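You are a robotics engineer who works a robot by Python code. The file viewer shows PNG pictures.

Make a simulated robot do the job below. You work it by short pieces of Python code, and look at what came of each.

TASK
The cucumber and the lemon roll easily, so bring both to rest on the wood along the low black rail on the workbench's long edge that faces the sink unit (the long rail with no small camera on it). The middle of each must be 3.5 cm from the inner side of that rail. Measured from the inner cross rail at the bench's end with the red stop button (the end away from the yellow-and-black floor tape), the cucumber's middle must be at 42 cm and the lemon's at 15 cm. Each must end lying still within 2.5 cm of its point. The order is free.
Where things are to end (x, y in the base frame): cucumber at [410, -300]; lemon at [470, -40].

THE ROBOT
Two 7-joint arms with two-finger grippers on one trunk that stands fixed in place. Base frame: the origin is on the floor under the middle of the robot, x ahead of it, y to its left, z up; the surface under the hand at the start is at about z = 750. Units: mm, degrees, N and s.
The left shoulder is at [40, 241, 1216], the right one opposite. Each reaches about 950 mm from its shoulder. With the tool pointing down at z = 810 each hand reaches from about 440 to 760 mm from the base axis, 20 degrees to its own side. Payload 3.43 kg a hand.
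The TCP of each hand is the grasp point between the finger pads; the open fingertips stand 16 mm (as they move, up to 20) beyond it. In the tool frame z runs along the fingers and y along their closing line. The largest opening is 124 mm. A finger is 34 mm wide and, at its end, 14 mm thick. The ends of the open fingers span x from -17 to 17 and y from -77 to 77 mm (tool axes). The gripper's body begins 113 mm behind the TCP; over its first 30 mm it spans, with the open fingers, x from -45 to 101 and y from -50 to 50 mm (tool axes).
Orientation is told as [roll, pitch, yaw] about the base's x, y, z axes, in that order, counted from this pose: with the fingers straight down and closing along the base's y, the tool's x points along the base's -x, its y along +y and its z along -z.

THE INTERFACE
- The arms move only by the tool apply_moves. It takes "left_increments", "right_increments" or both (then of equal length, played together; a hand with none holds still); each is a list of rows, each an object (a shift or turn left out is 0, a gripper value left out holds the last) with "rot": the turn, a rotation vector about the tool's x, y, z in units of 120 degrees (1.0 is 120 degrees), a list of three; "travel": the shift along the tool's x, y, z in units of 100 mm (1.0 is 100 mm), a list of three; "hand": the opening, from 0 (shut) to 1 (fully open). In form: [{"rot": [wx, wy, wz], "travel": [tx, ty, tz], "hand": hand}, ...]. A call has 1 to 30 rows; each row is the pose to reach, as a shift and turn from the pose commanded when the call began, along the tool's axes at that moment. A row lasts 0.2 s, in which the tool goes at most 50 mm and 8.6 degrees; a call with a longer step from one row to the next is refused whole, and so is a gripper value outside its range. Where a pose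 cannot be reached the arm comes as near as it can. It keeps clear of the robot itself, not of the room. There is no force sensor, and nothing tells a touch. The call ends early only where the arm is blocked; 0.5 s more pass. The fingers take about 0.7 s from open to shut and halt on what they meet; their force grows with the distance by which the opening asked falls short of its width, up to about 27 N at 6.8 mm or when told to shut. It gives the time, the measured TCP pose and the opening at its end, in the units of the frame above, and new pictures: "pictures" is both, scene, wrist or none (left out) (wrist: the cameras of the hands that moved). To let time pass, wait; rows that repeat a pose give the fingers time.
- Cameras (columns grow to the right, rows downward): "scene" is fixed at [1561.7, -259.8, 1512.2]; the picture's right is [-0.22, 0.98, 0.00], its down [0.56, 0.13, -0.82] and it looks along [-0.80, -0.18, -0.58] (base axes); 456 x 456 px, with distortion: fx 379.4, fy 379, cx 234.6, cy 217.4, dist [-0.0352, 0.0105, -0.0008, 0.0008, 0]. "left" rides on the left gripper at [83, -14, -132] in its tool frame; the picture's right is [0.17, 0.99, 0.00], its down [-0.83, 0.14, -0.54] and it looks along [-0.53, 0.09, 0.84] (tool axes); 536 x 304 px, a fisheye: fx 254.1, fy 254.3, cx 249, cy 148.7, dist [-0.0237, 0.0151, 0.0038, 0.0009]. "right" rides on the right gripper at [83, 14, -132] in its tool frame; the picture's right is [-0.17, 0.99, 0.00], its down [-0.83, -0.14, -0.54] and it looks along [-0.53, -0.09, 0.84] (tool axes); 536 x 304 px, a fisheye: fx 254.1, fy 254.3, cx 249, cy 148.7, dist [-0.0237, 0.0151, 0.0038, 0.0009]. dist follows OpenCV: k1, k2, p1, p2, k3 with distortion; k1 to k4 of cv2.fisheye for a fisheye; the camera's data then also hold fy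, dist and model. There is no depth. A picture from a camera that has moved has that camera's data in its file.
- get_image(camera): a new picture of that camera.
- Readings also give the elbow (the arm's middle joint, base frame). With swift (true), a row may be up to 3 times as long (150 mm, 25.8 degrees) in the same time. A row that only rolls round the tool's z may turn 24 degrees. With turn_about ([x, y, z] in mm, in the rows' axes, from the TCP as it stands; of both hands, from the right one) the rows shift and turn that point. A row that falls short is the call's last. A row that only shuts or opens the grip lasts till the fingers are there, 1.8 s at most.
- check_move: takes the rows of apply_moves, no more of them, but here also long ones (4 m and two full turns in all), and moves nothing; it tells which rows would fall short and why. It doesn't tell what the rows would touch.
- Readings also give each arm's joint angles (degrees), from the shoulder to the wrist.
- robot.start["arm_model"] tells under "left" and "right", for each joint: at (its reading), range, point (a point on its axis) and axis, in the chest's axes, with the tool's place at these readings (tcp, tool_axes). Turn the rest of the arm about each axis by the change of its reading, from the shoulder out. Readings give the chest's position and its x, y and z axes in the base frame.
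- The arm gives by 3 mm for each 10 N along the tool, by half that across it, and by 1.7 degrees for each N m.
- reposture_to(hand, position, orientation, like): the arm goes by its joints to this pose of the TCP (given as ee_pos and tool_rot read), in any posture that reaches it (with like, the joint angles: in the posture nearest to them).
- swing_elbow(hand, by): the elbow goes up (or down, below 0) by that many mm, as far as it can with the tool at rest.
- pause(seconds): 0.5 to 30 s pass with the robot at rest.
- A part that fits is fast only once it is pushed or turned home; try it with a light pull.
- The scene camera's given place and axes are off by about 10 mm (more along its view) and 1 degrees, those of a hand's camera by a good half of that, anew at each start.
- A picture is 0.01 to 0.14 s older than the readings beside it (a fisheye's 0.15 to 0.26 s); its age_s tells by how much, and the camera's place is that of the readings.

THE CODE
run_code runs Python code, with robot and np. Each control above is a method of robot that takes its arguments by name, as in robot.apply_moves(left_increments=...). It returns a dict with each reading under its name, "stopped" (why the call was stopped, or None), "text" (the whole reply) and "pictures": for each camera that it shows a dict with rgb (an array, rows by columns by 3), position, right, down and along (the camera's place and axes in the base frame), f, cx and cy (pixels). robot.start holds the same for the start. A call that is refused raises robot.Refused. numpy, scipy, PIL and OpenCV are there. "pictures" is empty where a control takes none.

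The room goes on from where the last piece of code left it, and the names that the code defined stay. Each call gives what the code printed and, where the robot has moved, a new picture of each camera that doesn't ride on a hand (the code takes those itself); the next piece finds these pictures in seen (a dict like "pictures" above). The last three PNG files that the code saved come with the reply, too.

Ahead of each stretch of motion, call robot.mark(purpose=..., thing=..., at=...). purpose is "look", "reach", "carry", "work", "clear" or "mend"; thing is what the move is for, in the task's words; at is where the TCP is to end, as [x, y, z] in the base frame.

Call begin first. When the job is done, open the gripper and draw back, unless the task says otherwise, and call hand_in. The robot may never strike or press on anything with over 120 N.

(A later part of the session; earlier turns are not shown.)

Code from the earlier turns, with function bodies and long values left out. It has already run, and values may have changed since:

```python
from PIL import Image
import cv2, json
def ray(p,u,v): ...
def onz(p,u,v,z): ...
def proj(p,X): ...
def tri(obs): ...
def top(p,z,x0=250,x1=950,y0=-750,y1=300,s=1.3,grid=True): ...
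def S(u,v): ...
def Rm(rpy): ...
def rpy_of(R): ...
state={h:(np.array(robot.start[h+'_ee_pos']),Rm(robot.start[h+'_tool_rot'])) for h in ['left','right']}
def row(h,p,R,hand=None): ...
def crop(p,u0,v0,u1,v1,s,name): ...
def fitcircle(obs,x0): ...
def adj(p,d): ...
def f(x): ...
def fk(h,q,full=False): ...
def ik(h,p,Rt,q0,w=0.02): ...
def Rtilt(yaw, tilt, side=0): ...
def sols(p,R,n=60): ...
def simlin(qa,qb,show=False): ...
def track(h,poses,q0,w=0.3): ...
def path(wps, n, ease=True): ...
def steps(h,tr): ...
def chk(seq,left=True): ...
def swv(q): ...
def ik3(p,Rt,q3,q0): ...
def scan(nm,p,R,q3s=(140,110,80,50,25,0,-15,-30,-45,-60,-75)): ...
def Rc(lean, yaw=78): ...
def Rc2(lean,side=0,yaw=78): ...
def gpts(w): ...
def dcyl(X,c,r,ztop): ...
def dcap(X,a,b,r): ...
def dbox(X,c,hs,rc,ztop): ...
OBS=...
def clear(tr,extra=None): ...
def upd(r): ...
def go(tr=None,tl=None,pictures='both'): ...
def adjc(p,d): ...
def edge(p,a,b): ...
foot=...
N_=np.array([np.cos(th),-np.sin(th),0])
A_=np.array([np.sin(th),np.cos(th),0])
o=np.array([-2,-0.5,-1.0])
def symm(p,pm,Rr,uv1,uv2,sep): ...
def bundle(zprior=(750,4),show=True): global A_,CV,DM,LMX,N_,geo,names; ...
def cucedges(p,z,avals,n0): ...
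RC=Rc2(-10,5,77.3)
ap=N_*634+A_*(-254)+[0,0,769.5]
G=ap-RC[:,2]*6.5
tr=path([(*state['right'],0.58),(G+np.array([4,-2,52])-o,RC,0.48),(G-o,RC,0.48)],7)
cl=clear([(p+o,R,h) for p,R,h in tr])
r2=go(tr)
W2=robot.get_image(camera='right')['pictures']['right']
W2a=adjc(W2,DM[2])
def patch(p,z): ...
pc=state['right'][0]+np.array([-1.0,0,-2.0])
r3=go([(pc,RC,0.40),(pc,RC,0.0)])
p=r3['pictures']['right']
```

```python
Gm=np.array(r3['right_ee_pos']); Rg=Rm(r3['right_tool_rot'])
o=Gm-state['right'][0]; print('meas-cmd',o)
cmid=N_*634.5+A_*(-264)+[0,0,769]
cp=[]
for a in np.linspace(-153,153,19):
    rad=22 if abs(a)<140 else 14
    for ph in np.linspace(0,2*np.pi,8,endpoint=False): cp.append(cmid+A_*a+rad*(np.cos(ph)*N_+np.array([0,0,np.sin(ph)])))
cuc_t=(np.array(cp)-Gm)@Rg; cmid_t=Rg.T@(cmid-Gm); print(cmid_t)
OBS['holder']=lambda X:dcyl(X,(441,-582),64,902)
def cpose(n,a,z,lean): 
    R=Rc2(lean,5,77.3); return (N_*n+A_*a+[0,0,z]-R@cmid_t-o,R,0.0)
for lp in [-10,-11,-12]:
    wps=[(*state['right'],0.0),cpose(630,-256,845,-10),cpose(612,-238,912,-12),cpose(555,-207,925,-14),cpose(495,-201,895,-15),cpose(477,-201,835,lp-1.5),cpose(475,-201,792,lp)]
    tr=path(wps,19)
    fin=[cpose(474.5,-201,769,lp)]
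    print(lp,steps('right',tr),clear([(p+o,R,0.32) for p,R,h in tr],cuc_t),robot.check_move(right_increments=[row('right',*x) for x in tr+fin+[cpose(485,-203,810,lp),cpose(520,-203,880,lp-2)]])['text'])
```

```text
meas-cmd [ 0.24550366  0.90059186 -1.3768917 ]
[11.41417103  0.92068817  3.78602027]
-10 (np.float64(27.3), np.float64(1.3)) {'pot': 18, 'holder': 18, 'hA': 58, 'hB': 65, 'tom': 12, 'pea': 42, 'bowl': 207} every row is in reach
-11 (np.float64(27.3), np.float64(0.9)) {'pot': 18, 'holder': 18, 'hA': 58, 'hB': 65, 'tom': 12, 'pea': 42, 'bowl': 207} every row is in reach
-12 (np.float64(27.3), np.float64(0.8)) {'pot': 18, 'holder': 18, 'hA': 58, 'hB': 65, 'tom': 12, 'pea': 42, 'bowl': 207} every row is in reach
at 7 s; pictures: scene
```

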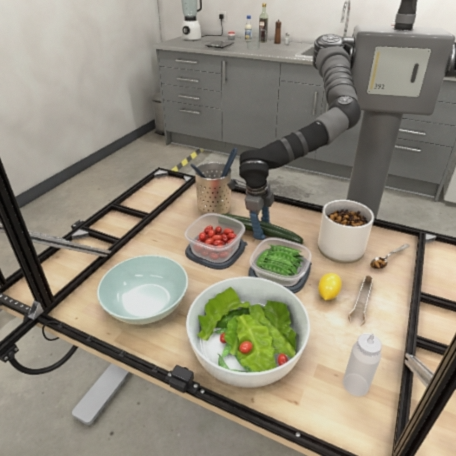

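```python
lp=-11
wps=[(*state['right'],0.0),cpose(632,-255,850,-10),cpose(614,-238,918,-12),cpose(555,-207,932,-14),cpose(493,-201,898,-15),cpose(477,-201,835,lp-1.5),cpose(475.5,-201,792,lp)]
tr=path(wps,20)
cl=clear([(p+o,R,0.32) for p,R,h in tr],cuc_t); print(steps('right',tr),cl)
assert min(cl.values())>=10
robot.mark(purpose='carry',thing='cucumber',at=(cpose(474.5,-201,769,lp)[0]+o).round().tolist())
r4=go(tr)
p=r4['pictures']['right']; Image.fromarray(p['rgb']).resize((1608,912),Image.LANCZOS).save('w.png')
crop(r4['pictures']['scene'],190,120,390,290,6,'c1.png')
print('want',tr[-1][0]+o)
```

```text
(np.float64(26.2), np.float64(0.9)) {'pot': 20, 'holder': 18, 'hA': 56, 'hB': 67, 'tom': 12, 'pea': 42, 'bowl': 207}
time: 12.3
left_ee_pos: [398.9, 240.1, 1069.0]
left_tool_rot: [-0.1, 0.0, 0.1]
left_gripper_width: 124.3
left_joint angles: [124.2, 56.5, -112.2, 126.4, -103.1, 102.6, -146.4]
left_elbow: [232.7, 530.9, 1335.8]
right_ee_pos: [423.3, -291.8, 797.0]
right_tool_rot: [11.2, -4.9, 77.2]
right_gripper_width: 38.8
right_joint angles: [107.6, -20.2, 146.7, 106.6, 59.2, 56.0, 20.1]
right_elbow: [382.2, -131.0, 1295.9]
right joints allow a turn about the tool's z of: [150.0, -190.0]
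chest position: [0.7, 1.0, 1216.3]
chest axes: [[1.0, 0.0, -0.0001], [0.0, 1.0, 0.0], [0.0001, 0.0, 1.0]]
want [ 423.40718444 -290.58804892  796.52212163]
at 12 s; pictures: scene, w.png, c1.png
```

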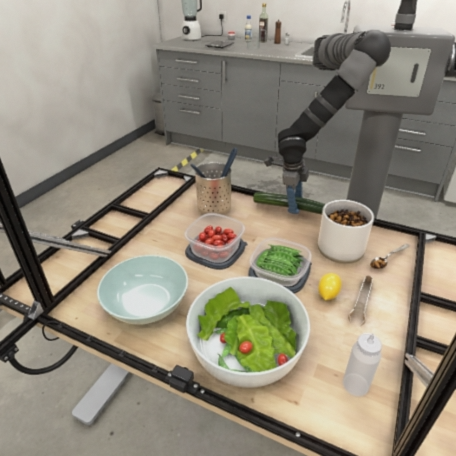

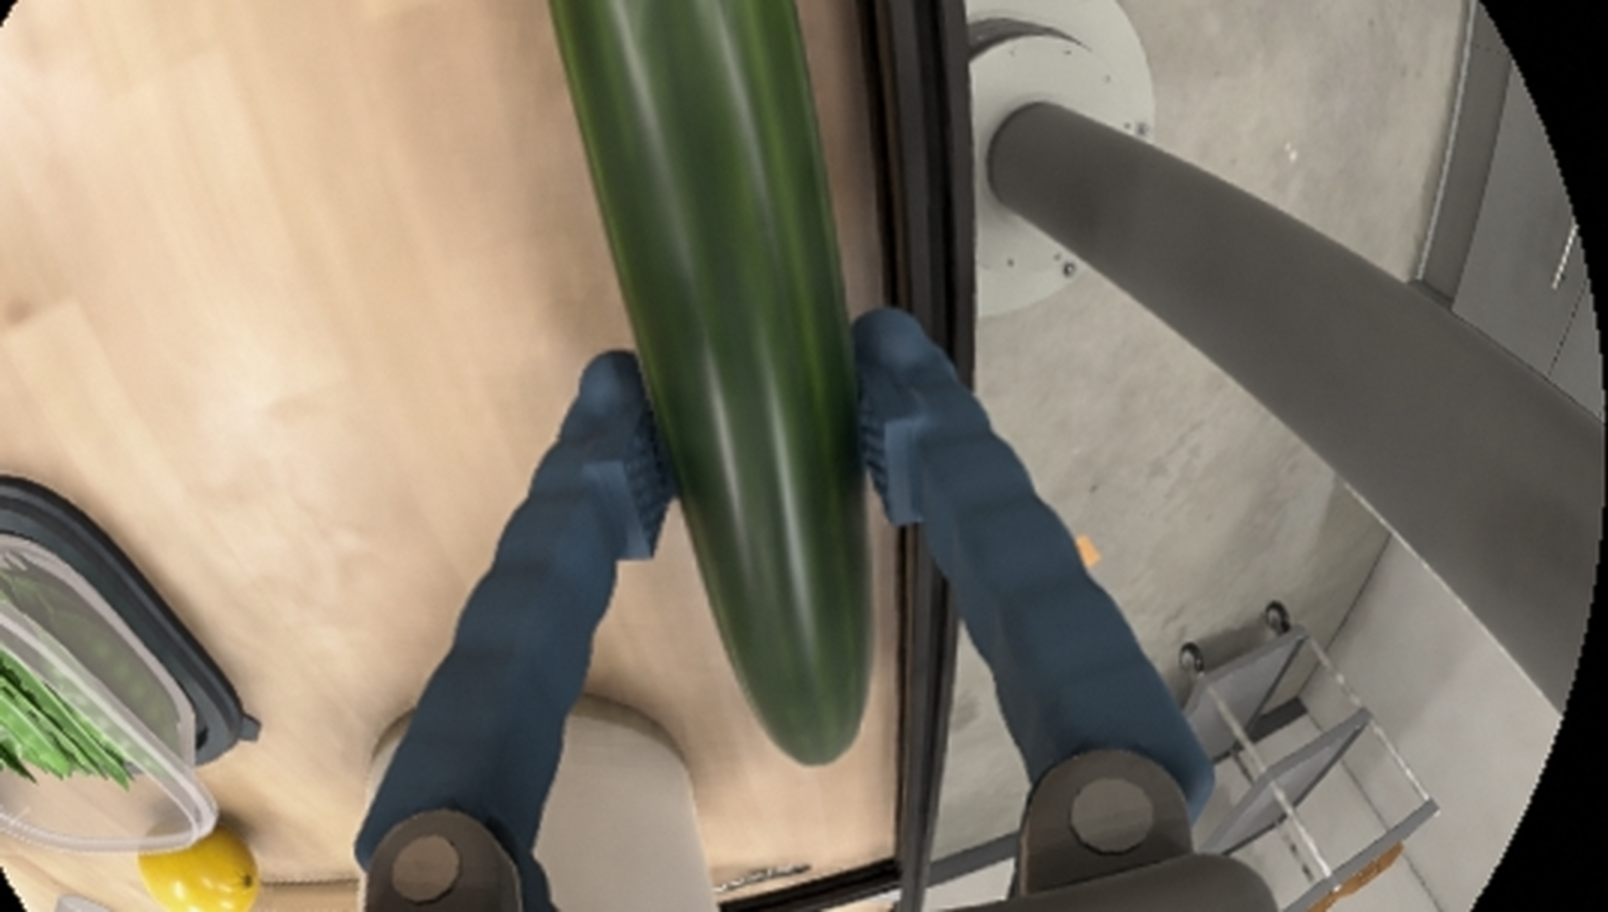

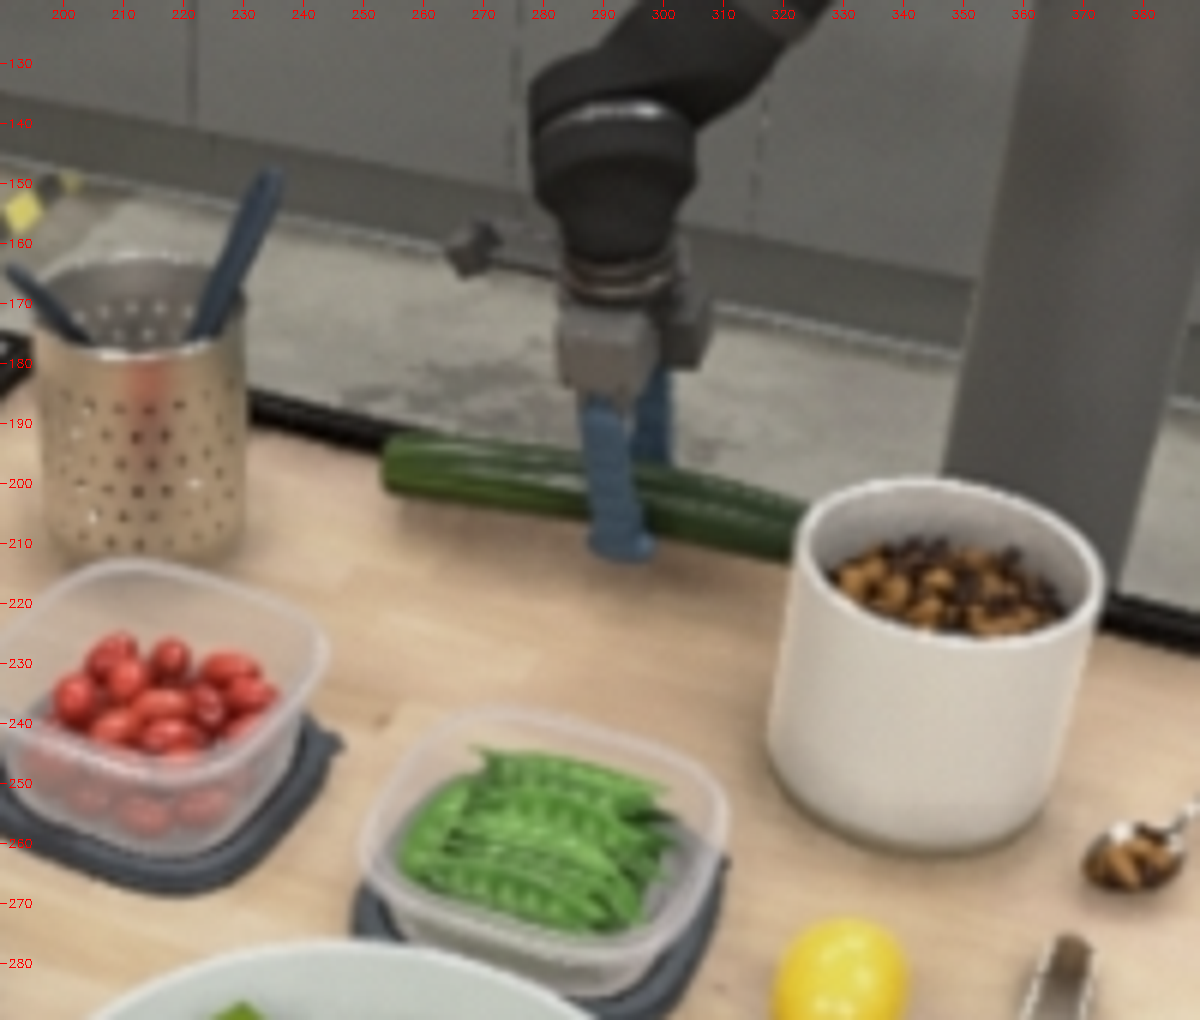

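```python
W3=robot.get_image(camera='right')['pictures']['right']; W3a=adjc(W3,DM[2]); print(W3['position'], W3a['position']@N_)
for z in [744,747,750]:
    print(z,[round(onz(W3a,*edge(W3,(u-7,v),(u+6,v)),z)@N_,1) for u,v in [(286,5),(290,35),(293,65),(295,90),(298,200),(298,230),(298,260)]])
    print('   W2',[round(onz(W2a,*edge(W2,(u-8,v),(u+6,v)),z)@N_,1) for u,v in [(455,10),(452,40),(446,80),(437,120),(426,160),(410,200)]])
    print('   W1',[round(onz(CV['W1'],*uv,z)@N_,1) for c,uv in foot if c=='W1'])
print(cucedges(W3a,792,range(-260,-60,25),476))
sca=adjc(r4['pictures']['scene'],DM[0])
o_,d_=ray(sca,190+381/6-.5,120+464/6-.5); t=(476-o_@N_)/(d_@N_); X=o_+t*d_; print('blunt end a,z',X@A_,X[2])
o_,d_=ray(CV['scene'],217.6,219.5); t=(636-o_@N_)/(d_@N_); X=o_+t*d_; print('before',X@A_,X[2])
```

```text
[ 413.8 -386.7  919.9] 492.3625481174346
744 [np.float64(430.1), np.float64(430.4), np.float64(430.5), np.float64(430.6), np.float64(431.6), np.float64(431.5), np.float64(431.6)]
   W2 [np.float64(427.6), np.float64(428.2), np.float64(428.2), np.float64(428.5), np.float64(428.3), np.float64(429.6)]
   W1 [np.float64(427.9), np.float64(428.3), np.float64(427.9), np.float64(428.1), np.float64(427.7), np.float64(427.4), np.float64(428.1), np.float64(428.0)]
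747 [np.float64(431.2), np.float64(431.5), np.float64(431.6), np.float64(431.6), np.float64(432.6), np.float64(432.5), np.float64(432.6)]
   W2 [np.float64(431.7), np.float64(432.4), np.float64(432.3), np.float64(432.6), np.float64(432.4), np.float64(433.7)]
   W1 [np.float64(430.7), np.float64(431.1), np.float64(430.7), np.float64(430.9), np.float64(430.5), np.float64(430.2), np.float64(430.9), np.float64(430.8)]
750 [np.float64(432.2), np.float64(432.5), np.float64(432.6), np.float64(432.7), np.float64(433.7), np.float64(433.6), np.float64(433.6)]
   W2 [np.float64(435.9), np.float64(436.5), np.float64(436.5), np.float64(436.7), np.float64(436.5), np.float64(437.8)]
   W1 [np.float64(433.5), np.float64(433.9), np.float64(433.6), np.float64(433.7), np.float64(433.4), np.float64(433.0), np.float64(433.7), np.float64(433.6)]
[(-260, np.float64(464.1), np.float64(66.2)), (-235, np.float64(464.1), np.float64(66.2)), (-210, np.float64(472.2), np.float64(82.5)), (-185, np.float64(476.5), np.float64(42.5)), (-160, np.float64(484.2), np.float64(68.5)), (-135, np.float64(466.5), np.float64(60.0)), (-110, np.float64(463.2), np.float64(64.5)), (-85, np.float64(461.6), np.float64(61.2))]
blunt end a,z -352.2664081389862 774.1119849431267
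before -416.8146122089247 754.7286709689815
at 12 s; pictures: none, as the robot has not moved
```

```python
o=np.array(r4['right_ee_pos'])-state['right'][0]; print(o)
fin=cpose(473.5,-200.5,768.5,-11); print(fin[0]+o)
p0=state['right'][0]
tr=[(p0+(fin[0]-p0)*t,fin[1],0.0) for t in (0.3,0.62,0.86,1.0)]
r5=go(tr)
p=r5['pictures']['right']; Image.fromarray(p['rgb']).resize((1608,912),Image.LANCZOS).save('w.png')
crop(r5['pictures']['scene'],190,120,390,290,6,'c1.png')
```

```text
[ 0.13831922 -0.31135922 -0.89901333]
[ 421.5669296  -289.65882229  773.02212163]
time: 13.6
left_ee_pos: [398.7, 240.1, 1069.1]
left_tool_rot: [-0.1, 0.0, 0.1]
left_gripper_width: 124.3
left_joint angles: [124.2, 56.5, -112.2, 126.4, -103.1, 102.6, -146.4]
left_elbow: [232.7, 530.9, 1335.8]
right_ee_pos: [421.0, -288.6, 774.8]
right_tool_rot: [10.7, -4.9, 77.4]
right_gripper_width: 38.4
right_joint angles: [104.9, -19.8, 147.2, 105.6, 62.6, 54.0, 18.8]
right_elbow: [385.2, -131.6, 1282.6]
right joints allow a turn about the tool's z of: [150.0, -190.0]
chest position: [0.5, 1.1, 1216.3]
chest axes: [[1.0, 0.0, 0.0001], [0.0, 1.0, 0.0], [-0.0001, 0.0, 1.0]]
at 14 s; pictures: scene, w.png, c1.png
```

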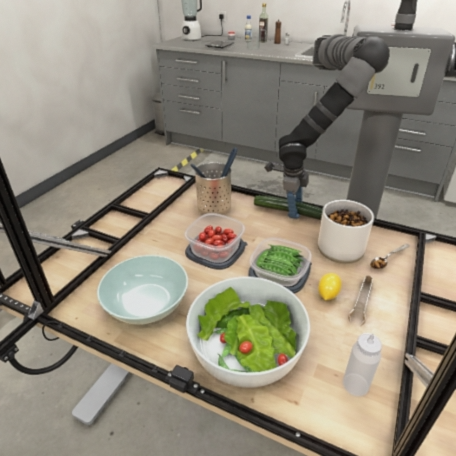

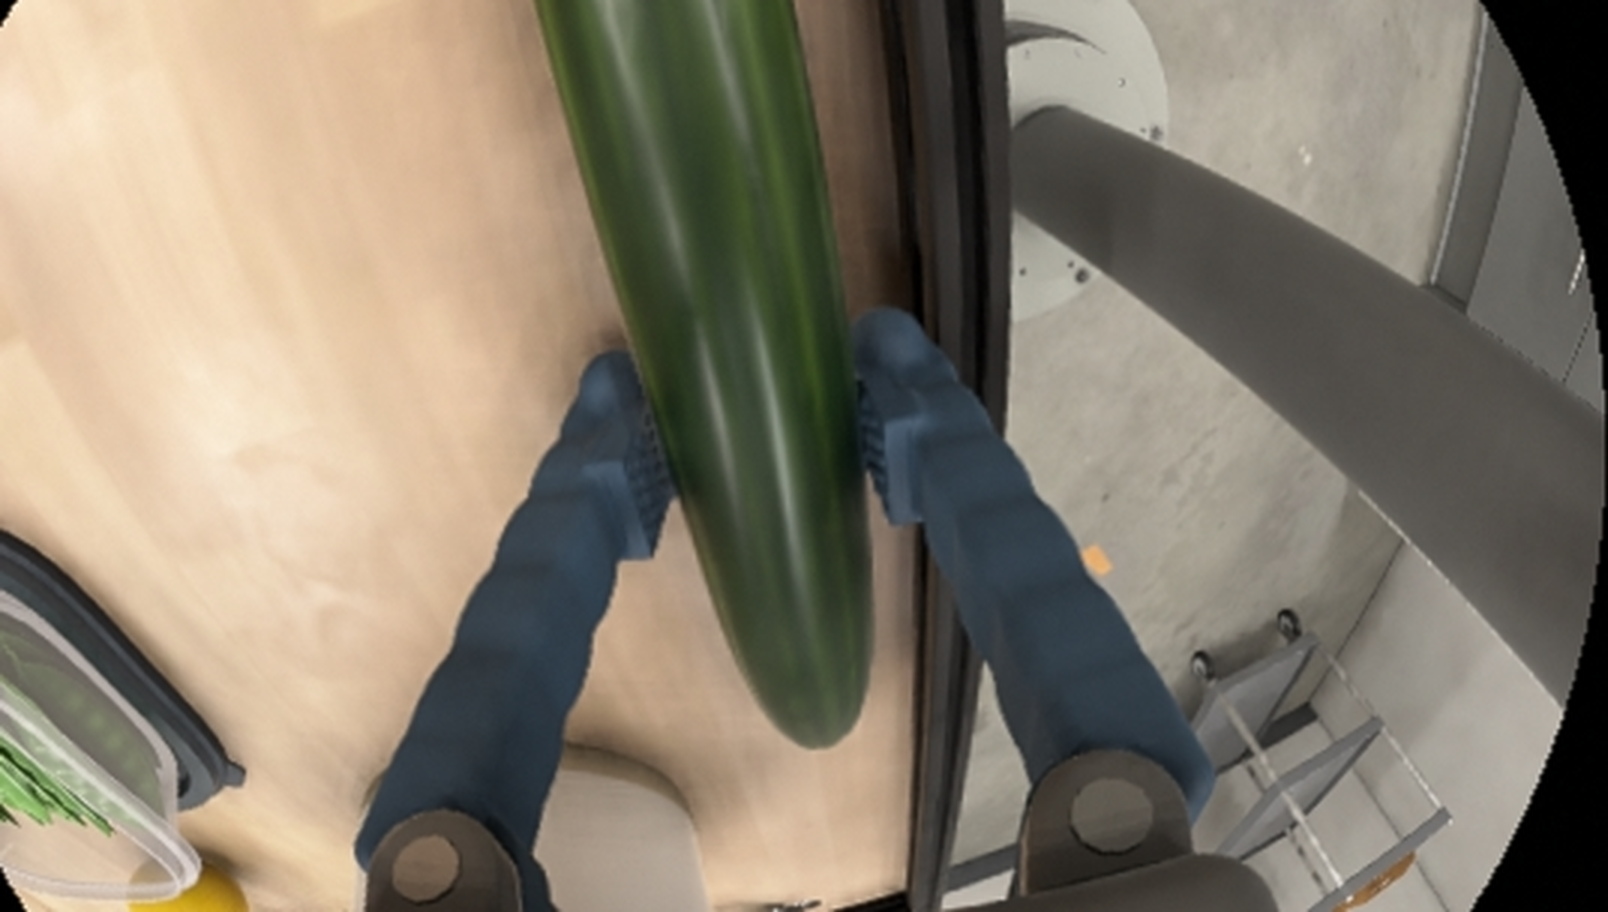

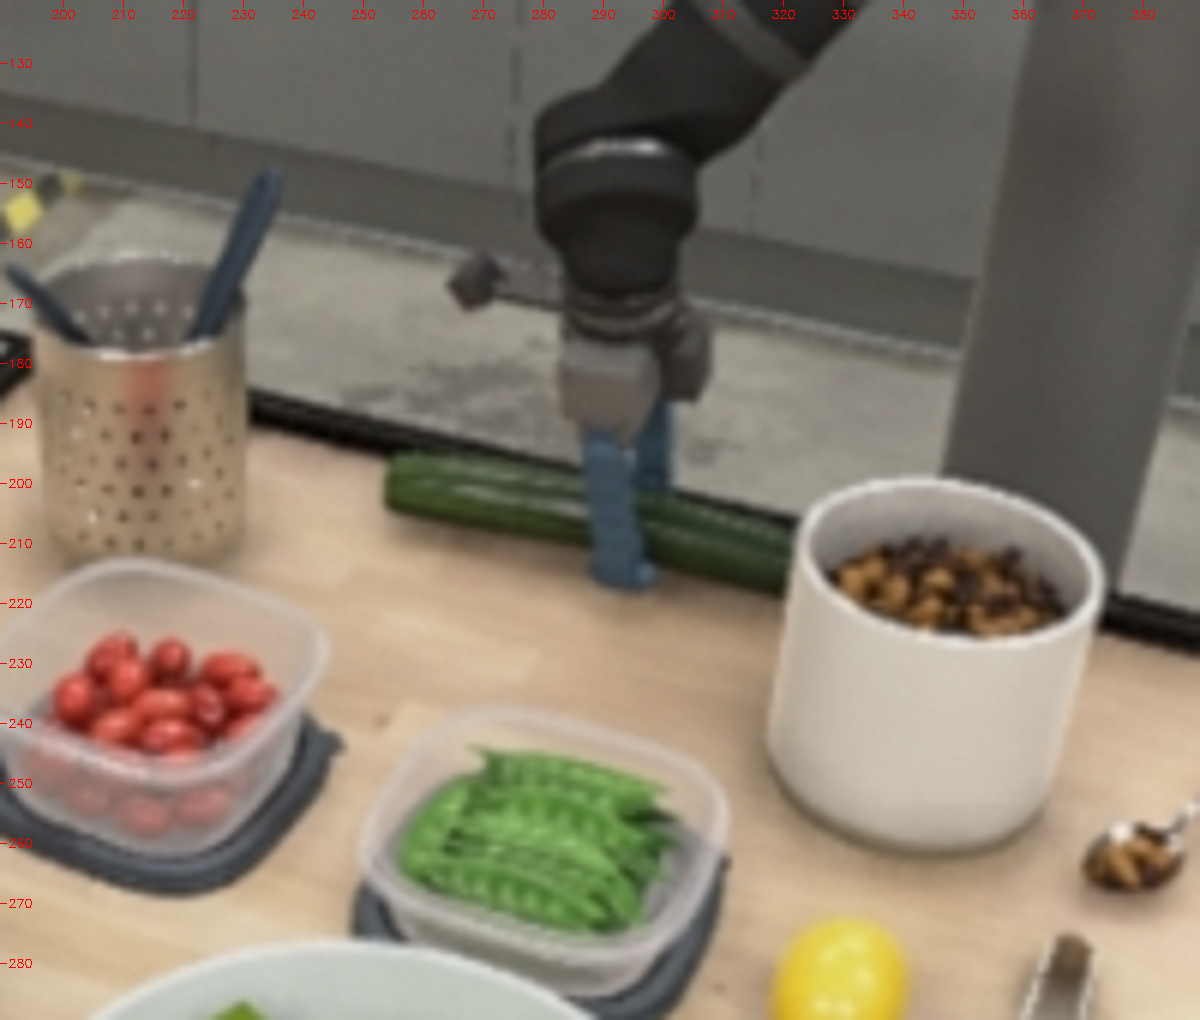

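```python
robot.mark(purpose='clear',thing='cucumber',at=[445,-295,880])
r6=go([(*state['right'],0.405)])
p=r6['pictures']['right']; Image.fromarray(p['rgb']).resize((1608,912),Image.LANCZOS).save('w.png')
qn=np.array(r6['right_joint angles']); print(fk('right',qn)[0])
for Mp,MR in [([470,-300,920],Rc2(-13,5,82)),([520,-300,950],Rc2(-10,3,90)),([600,-280,960],Rc2(0,0,110))]:
    qM=track('right',[(Mp,MR)],qn)[0][0]; print('M',Mp,qM.round())
    for E,tE in [([760,-165,930],15),([750,-165,940],20),([770,-165,930],20)]:
        for q3 in [10,-10]:
            qE,e=ik3(np.array(E,float),Rtilt(170,tE),q3,np.array([58,-8,0,50,140,100,-10.]))
            print('    E',E,tE,qE.round(),round(e,1),simlin(qM,qE))
```

```text
time: 14.3
left_ee_pos: [398.6, 240.2, 1069.1]
left_tool_rot: [-0.1, 0.0, 0.1]
left_gripper_width: 124.3
left_joint angles: [124.2, 56.5, -112.2, 126.4, -103.1, 102.6, -146.4]
left_elbow: [232.7, 530.9, 1335.8]
right_ee_pos: [419.6, -289.0, 776.3]
right_tool_rot: [10.9, -4.7, 77.3]
right_gripper_width: 48.1
right_joint angles: [105.0, -20.3, 147.1, 105.7, 62.2, 54.2, 19.5]
right_elbow: [383.9, -129.8, 1281.3]
right joints allow a turn about the tool's z of: [150.0, -190.0]
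chest position: [0.3, 1.1, 1216.3]
chest axes: [[1.0, -0.0001, 0.0003], [0.0001, 1.0, -0.0001], [-0.0003, 0.0001, 1.0]]
[ 420.65089649 -288.12491116  776.50610919]
M [470, -300, 920] [119. -22. 141. 101.  37.  74.  23.]
    E [760, -165, 930] 15 [ 63. -12.  10.  48. 122. 117. -29.] 0.0 (307, 920)
    E [760, -165, 930] 15 [ 63.  -4. -10.  48. 142. 119. -21.] 0.0 (390, 920)
    E [750, -165, 940] 20 [ 57. -15.  10.  61. 118. 119. -33.] 0.0 (292, 920)
    E [750, -165, 940] 20 [ 57.  -4. -10.  61. 137. 123. -23.] 0.0 (383, 920)
    E [770, -165, 930] 20 [ 60. -13.  10.  52. 124. 112. -27.] 0.0 (307, 920)
    E [770, -165, 930] 20 [ 60.  -4. -10.  52. 142. 115. -18.] 0.0 (393, 920)
M [520, -300, 950] [119. -23. 139.  93.  32.  77.  22.]
    E [760, -165, 930] 15 [ 63. -12.  10.  48. 122. 117. -29.] 0.0 (275, 930)
    E [760, -165, 930] 15 [ 63.  -4. -10.  48. 142. 119. -21.] 0.0 (356, 930)
    E [750, -165, 940] 20 [ 57. -15.  10.  61. 118. 119. -33.] 0.0 (257, 940)
    E [750, -165, 940] 20 [ 57.  -4. -10.  61. 137. 123. -23.] 0.0 (345, 940)
    E [770, -165, 930] 20 [ 60. -13.  10.  52. 124. 112. -27.] 0.0 (274, 930)
    E [770, -165, 930] 20 [ 60.  -4. -10.  52. 142. 115. -18.] 0.0 (357, 930)
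M [600, -280, 960] [119. -23. 141.  84.  35.  69.  12.]
    E [760, -165, 930] 15 [ 63. -12.  10.  48. 122. 117. -29.] 0.0 (247, 930)
    E [760, -165, 930] 15 [ 63.  -4. -10.  48. 142. 119. -21.] 0.0 (325, 930)
    E [750, -165, 940] 20 [ 57. -15.  10.  61. 118. 119. -33.] 0.0 (227, 940)
    E [750, -165, 940] 20 [ 57.  -4. -10.  61. 137. 123. -23.] 0.0 (312, 940)
    E [770, -165, 930] 20 [ 60. -13.  10.  52. 124. 112. -27.] 0.0 (246, 930)
    E [770, -165, 930] 20 [ 60.  -4. -10.  52. 142. 115. -18.] 0.0 (326, 930)
at 15 s; pictures: scene, w.png
```

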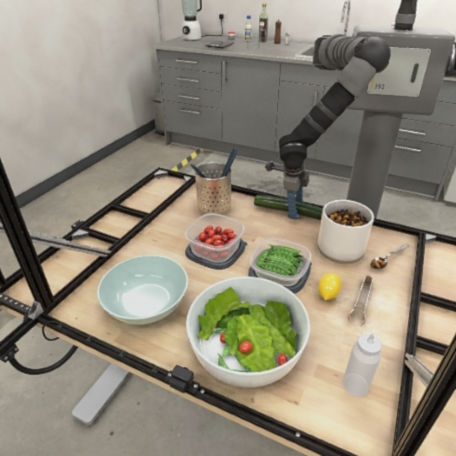

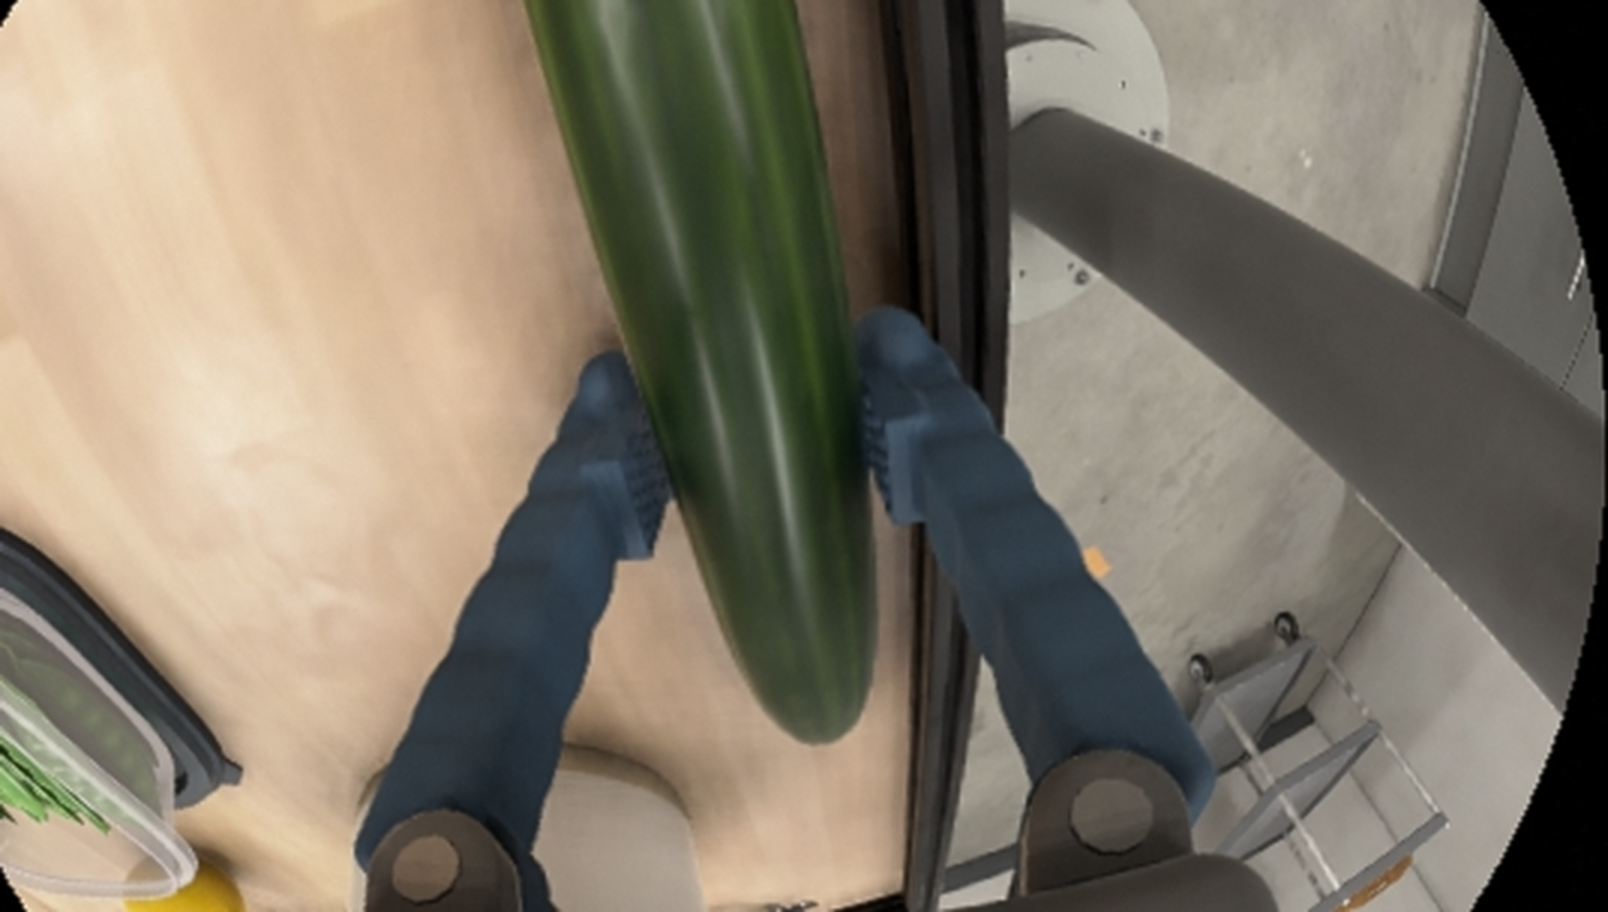

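```python
W4=robot.get_image(camera='right')['pictures']['right']; Image.fromarray(W4['rgb']).resize((1608,912),Image.LANCZOS).save('w.png')
Pn,Rn=state['right']
ret=[(Pn-Rn[:,2]*35,Rn),(Pn-Rn[:,2]*75+[8,-2,0],Rc2(-13,5,78)),([520,-290,895],Rc2(-12,2,95)),([650,-250,925],Rtilt(135,3)),([745,-180,900],Rtilt(167,16))]
gr=[([775,-165,840],Rtilt(168,21)),([789,-165,776],Rtilt(168,23))]
car=[([775,-163,860],Rtilt(168,23)),([740,-150,930],Rtilt(170,28)),([670,-120,935],Rtilt(175,32)),([600,-90,935],Rtilt(178,35)),([530,-60,920],Rtilt(178,33)),([480,-40,850],Rtilt(175,28)),([476,-37,776],Rtilt(170,23))]
print(chk(ret,False)); print(chk(ret+gr,False)); print(chk(ret+gr+car,False))
```

```text
every row is in reach
every row is in reach
right hand would fall short: row 9, 10, 11, 12, 13, 14 (row 9: joint 2, 3 at its end (1 is at the shoulder); short by 70.0 mm and 5.0 degrees; another posture of the arm reaches the last pose)
at 15 s; pictures: scene, w.png
```

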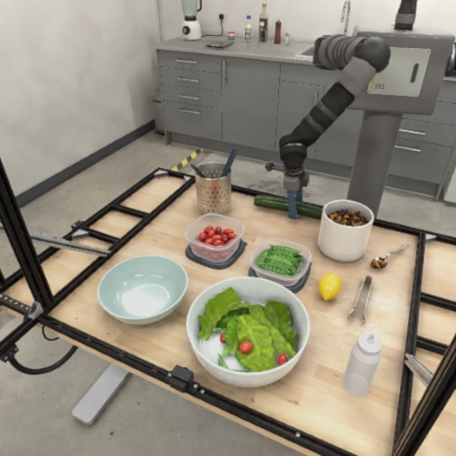

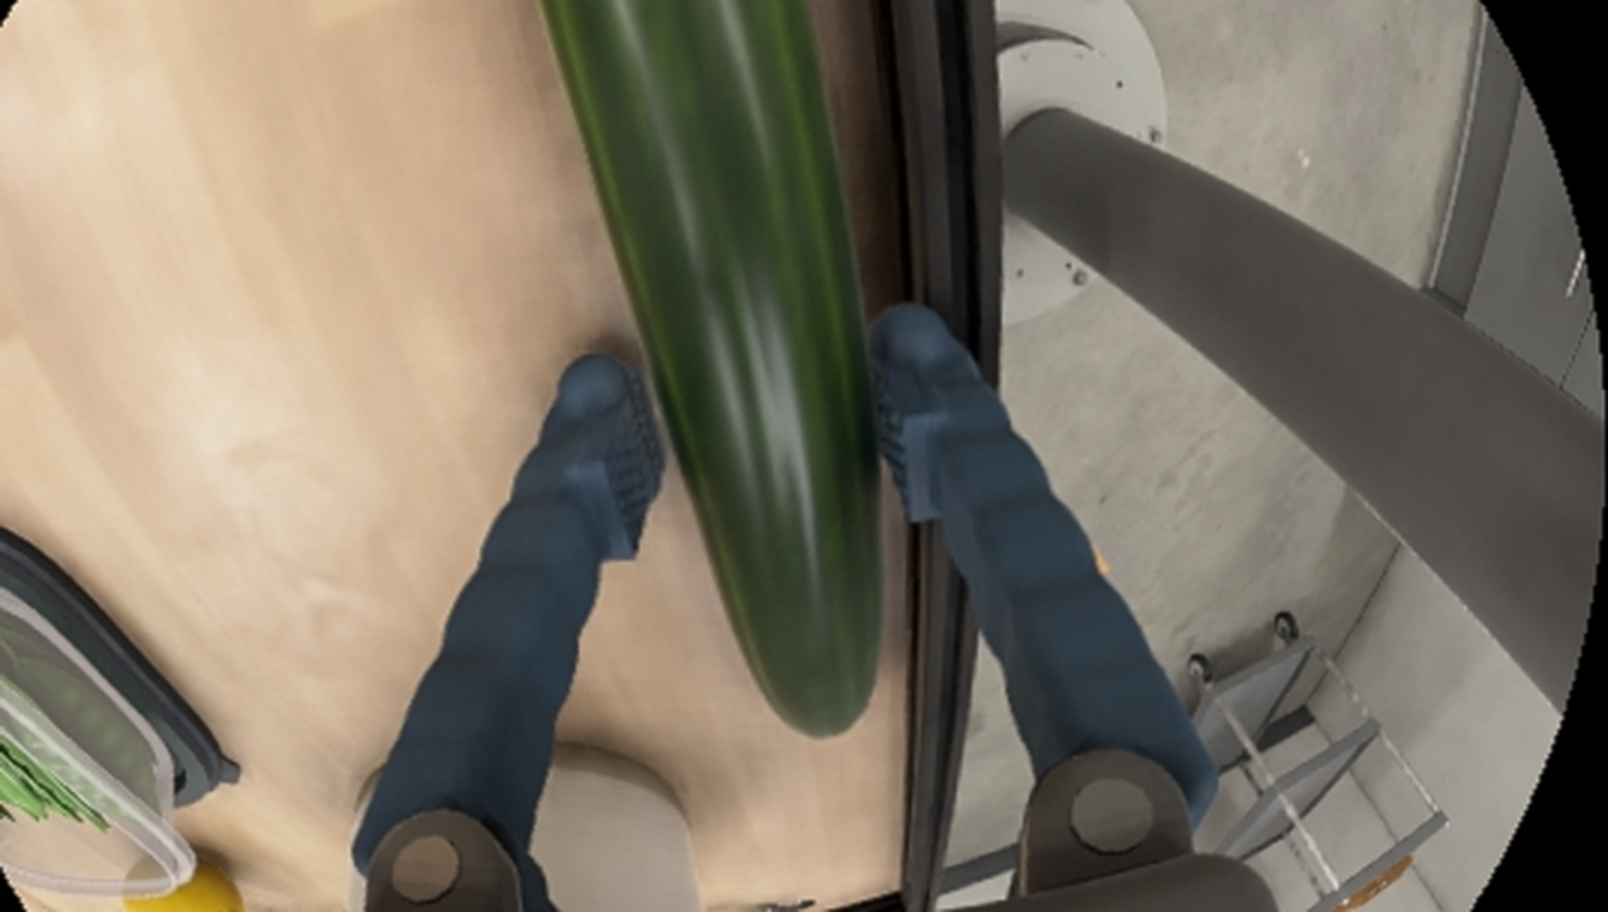

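```python
Pn,Rn=state['right']
z_=Rn[:,2]; y_=Rn[:,1]
tr=[(Pn-z_*7+y_*0.7,Rn,0.405),(Pn-z_*20+y_*2,Rn,0.48),(Pn-z_*42+y_*2,Rn,0.55),(Pn-z_*68+y_*0+N_*3,Rc2(-12,5,78),0.6),(Pn-z_*88+N_*12,Rc2(-13,5,79),0.63)]
print(tr[-1][0])
robot.mark(purpose='clear',thing='cucumber',at=tr[-1][0].round().tolist())
r7=go(tr)
W5=robot.get_image(camera='right')['pictures']['right']; Image.fromarray(W5['rgb']).resize((1608,912),Image.LANCZOS).save('w.png')
W5a=adjc(W5,DM[2]); Image.fromarray(top(W5a,768,x0=330,x1=560,y0=-480,y1=-100,s=3)).save('t1.png')
print(cucedges(W5a,768,range(-260,-60,25),485))
```

```text
[ 447.85769832 -303.03292936  859.97561297]
time: 16.1
left_ee_pos: [398.8, 240.1, 1069.0]
left_tool_rot: [-0.1, 0.0, 0.1]
left_gripper_width: 124.3
left_joint angles: [124.2, 56.4, -112.2, 126.4, -103.1, 102.6, -146.4]
left_elbow: [232.7, 530.9, 1335.8]
right_ee_pos: [447.8, -302.3, 858.9]
right_tool_rot: [12.9, -4.7, 79.1]
right_gripper_width: 78.7
right_joint angles: [112.6, -21.3, 142.3, 103.8, 46.5, 66.1, 22.7]
right_elbow: [372.3, -124.3, 1325.2]
right joints allow a turn about the tool's z of: [10.0, -200.0]
chest position: [0.6, 1.0, 1216.3]
chest axes: [[1.0, 0.0, 0.0], [0.0, 1.0, 0.0], [0.0, 0.0, 1.0]]
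[(-260, np.float64(473.8), np.float64(46.5)), (-235, np.float64(471.8), np.float64(46.5)), (-210, np.float64(470.2), np.float64(47.0)), (-185, np.float64(468.9), np.float64(46.8)), (-160, np.float64(467.8), np.float64(46.5)), (-135, np.float64(467.1), np.float64(46.2)), (-110, np.float64(466.8), np.float64(43.5)), (-85, np.float64(466.9), np.float64(36.8))]
at 16 s; pictures: scene, w.png, t1.png
```

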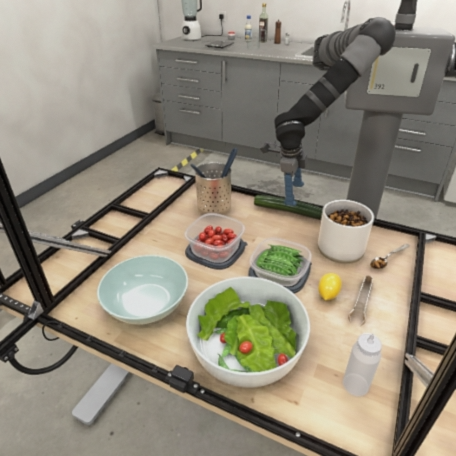

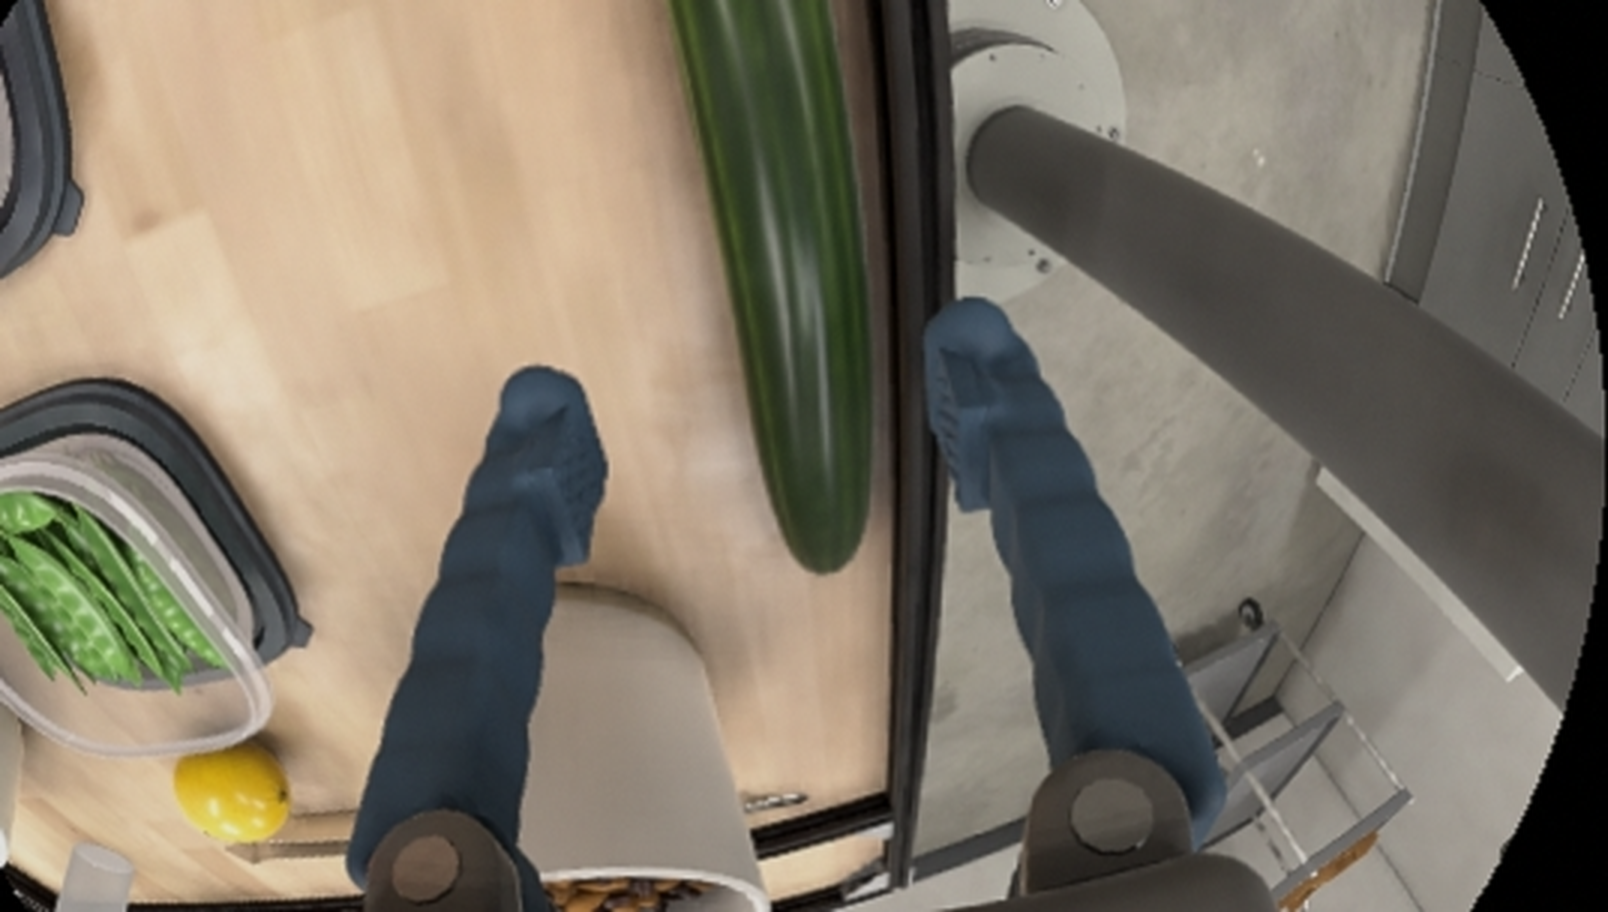

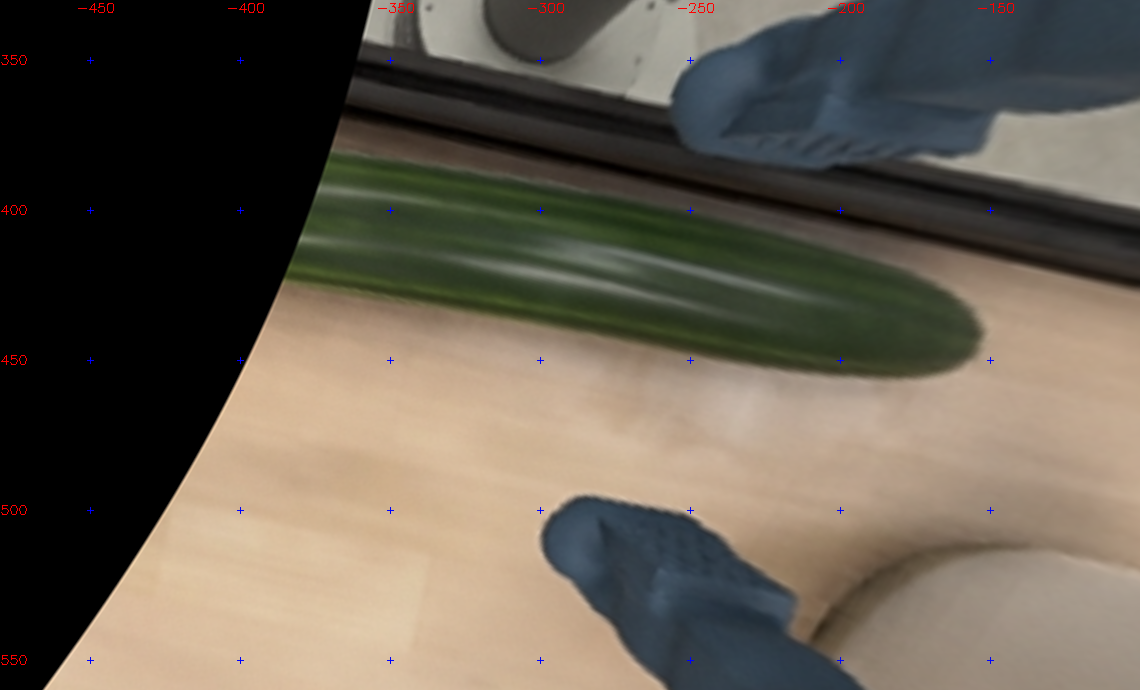

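```python
print('lemon',tri([(CV['scene'],329.8,285.5),(CV['left'],223,218.9),(CV['right'],445.4,185.4),(W5a,*S(231,792))]))
print('stem',tri([(CV['right'],453,175.1),(CV['W1'],*S(596,799)),(W5a,*S(283,795))]))
o=np.array(r7['right_ee_pos'])-state['right'][0]; print(o)
PRE=np.array([785,-167,880.]); RPRE=Rtilt(168,15)
qn=np.array(r7['right_joint angles'])
scan('pre',PRE,RPRE,(140,110,80,50,25,0,-15)); scan('g',[789.5,-165.5,776],Rtilt(168,23),(80,25,0,-15))
tr=path([(*state['right'],0.63),([545,-290,905],Rc2(-11,2,100),0.65),([680,-240,925],Rtilt(138,3),0.66),(PRE,RPRE,0.66)],16)
cl=clear(tr); print(steps('right',tr),cl, clear([(np.array([789.5,-165.5,776]),Rtilt(168,23),0.66)]))
print(robot.check_move(right_increments=[row('right',*x) for x in tr])['text'])
```

```text
lemon (array([ 789.61252237, -165.4426383 ,  774.48029572]), [0.5, 1.4, 1.5, 0.7])
stem (array([ 749.15820554, -159.38671066,  781.36787766]), [0.3, 1.1, 1.3])
[-0.05769832  0.73292936 -1.07561297]
pre [ 785. -167.  880.]
    ok [91, -15, 140, 26, 22, 67, -7] [400, -163, 1201] 0
    ok [86, -19, 110, 26, 50, 73, -14] [395, -149, 1181] 0
    ok [80, -19, 80, 26, 75, 82, -18] [391, -147, 1157] 0
    ok [74, -17, 50, 26, 99, 90, -18] [389, -157, 1135] 0
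    ok [70, -13, 25, 26, 120, 95, -16] [389, -173, 1121] 0
    ok [69, -7, 0, 26, 143, 98, -11] [391, -194, 1116] 0
    ok [70, -4, -15, 26, 157, 98, -7] [393, -207, 1117] 0
g [789.5, -165.5, 776]
    ok [70, -20, 80, 25, 81, 60, -8] [376, -147, 1098] 0
    ok [61, -13, 25, 25, 126, 72, -4] [369, -170, 1066] 0
    ok [60, -8, 0, 25, 147, 75, 1] [370, -189, 1061] 0
    ok [60, -5, -15, 25, 160, 75, 4] [372, -201, 1062] 0
(np.float64(35.0), np.float64(6.9)) {'pot': 45, 'holder': 116, 'hA': 95, 'hB': 178, 'tom': 143, 'pea': 54, 'bowl': 93} {'pot': 36, 'holder': 390, 'hA': 418, 'hB': 442, 'tom': 226, 'pea': 8, 'bowl': 83}
every row is in reach
at 16 s; pictures: scene
```

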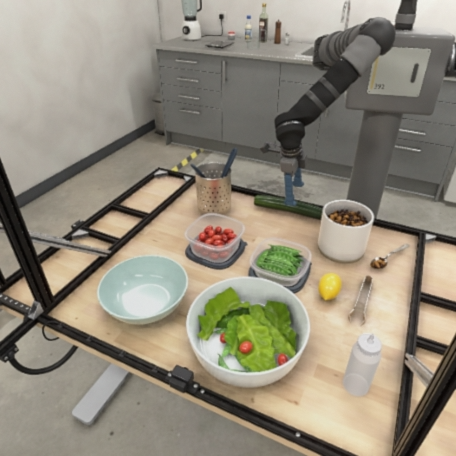

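```python
robot.mark(purpose='reach',thing='lemon',at=[790,-165,777])
r8=go(tr,pictures='none')
assert r8 and not r8['stopped']
ez=r8['right_elbow'][2]; print(ez)
r9=robot.swing_elbow(hand='right',by=-(ez-1105))
print(r9['text'])
W6=robot.get_image(camera='right')['pictures']['right']; Image.fromarray(W6['rgb']).resize((1608,912),Image.LANCZOS).save('w.png')
```

```text
time: 20.1
left_ee_pos: [398.9, 240.1, 1069.0]
left_tool_rot: [-0.1, 0.0, 0.1]
left_gripper_width: 124.3
left_joint angles: [124.2, 56.5, -112.1, 126.4, -103.1, 102.6, -146.4]
left_elbow: [232.7, 530.9, 1335.8]
right_ee_pos: [785.8, -166.2, 878.0]
right_tool_rot: [0.1, 14.9, 168.1]
right_gripper_width: 81.2
right_joint angles: [89.1, -15.8, 131.5, 23.7, 29.0, 69.4, -8.5]
right_elbow: [397.7, -163.5, 1188.5]
right joints allow a turn about the tool's z of: [180.0, -160.0]
chest position: [0.6, 1.0, 1216.3]
chest axes: [[1.0, 0.0, 0.0], [0.0, 1.0, 0.0], [0.0, 0.0, 1.0]]
1188.5
time: 23.0
left_ee_pos: [398.9, 240.1, 1069.1]
left_tool_rot: [-0.1, 0.0, 0.1]
left_gripper_width: 124.3
left_joint angles: [124.2, 56.5, -112.1, 126.4, -103.1, 102.6, -146.4]
left_elbow: [232.7, 530.9, 1335.8]
right_ee_pos: [786.3, -166.3, 878.2]
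right_tool_rot: [0.1, 14.9, 168.1]
right_gripper_width: 81.2
right_joint angles: [83.5, -18.1, 99.7, 23.2, 58.0, 76.7, -14.0]
right_elbow: [394.1, -157.6, 1166.7]
right hand out of reach, approached as far as the arm can: row 1
chest position: [0.6, 1.0, 1216.3]
chest axes: [[1.0, 0.0, 0.0], [0.0, 1.0, 0.0], [0.0, 0.0, 1.0]]
at 23 s; pictures: scene, w.png
```

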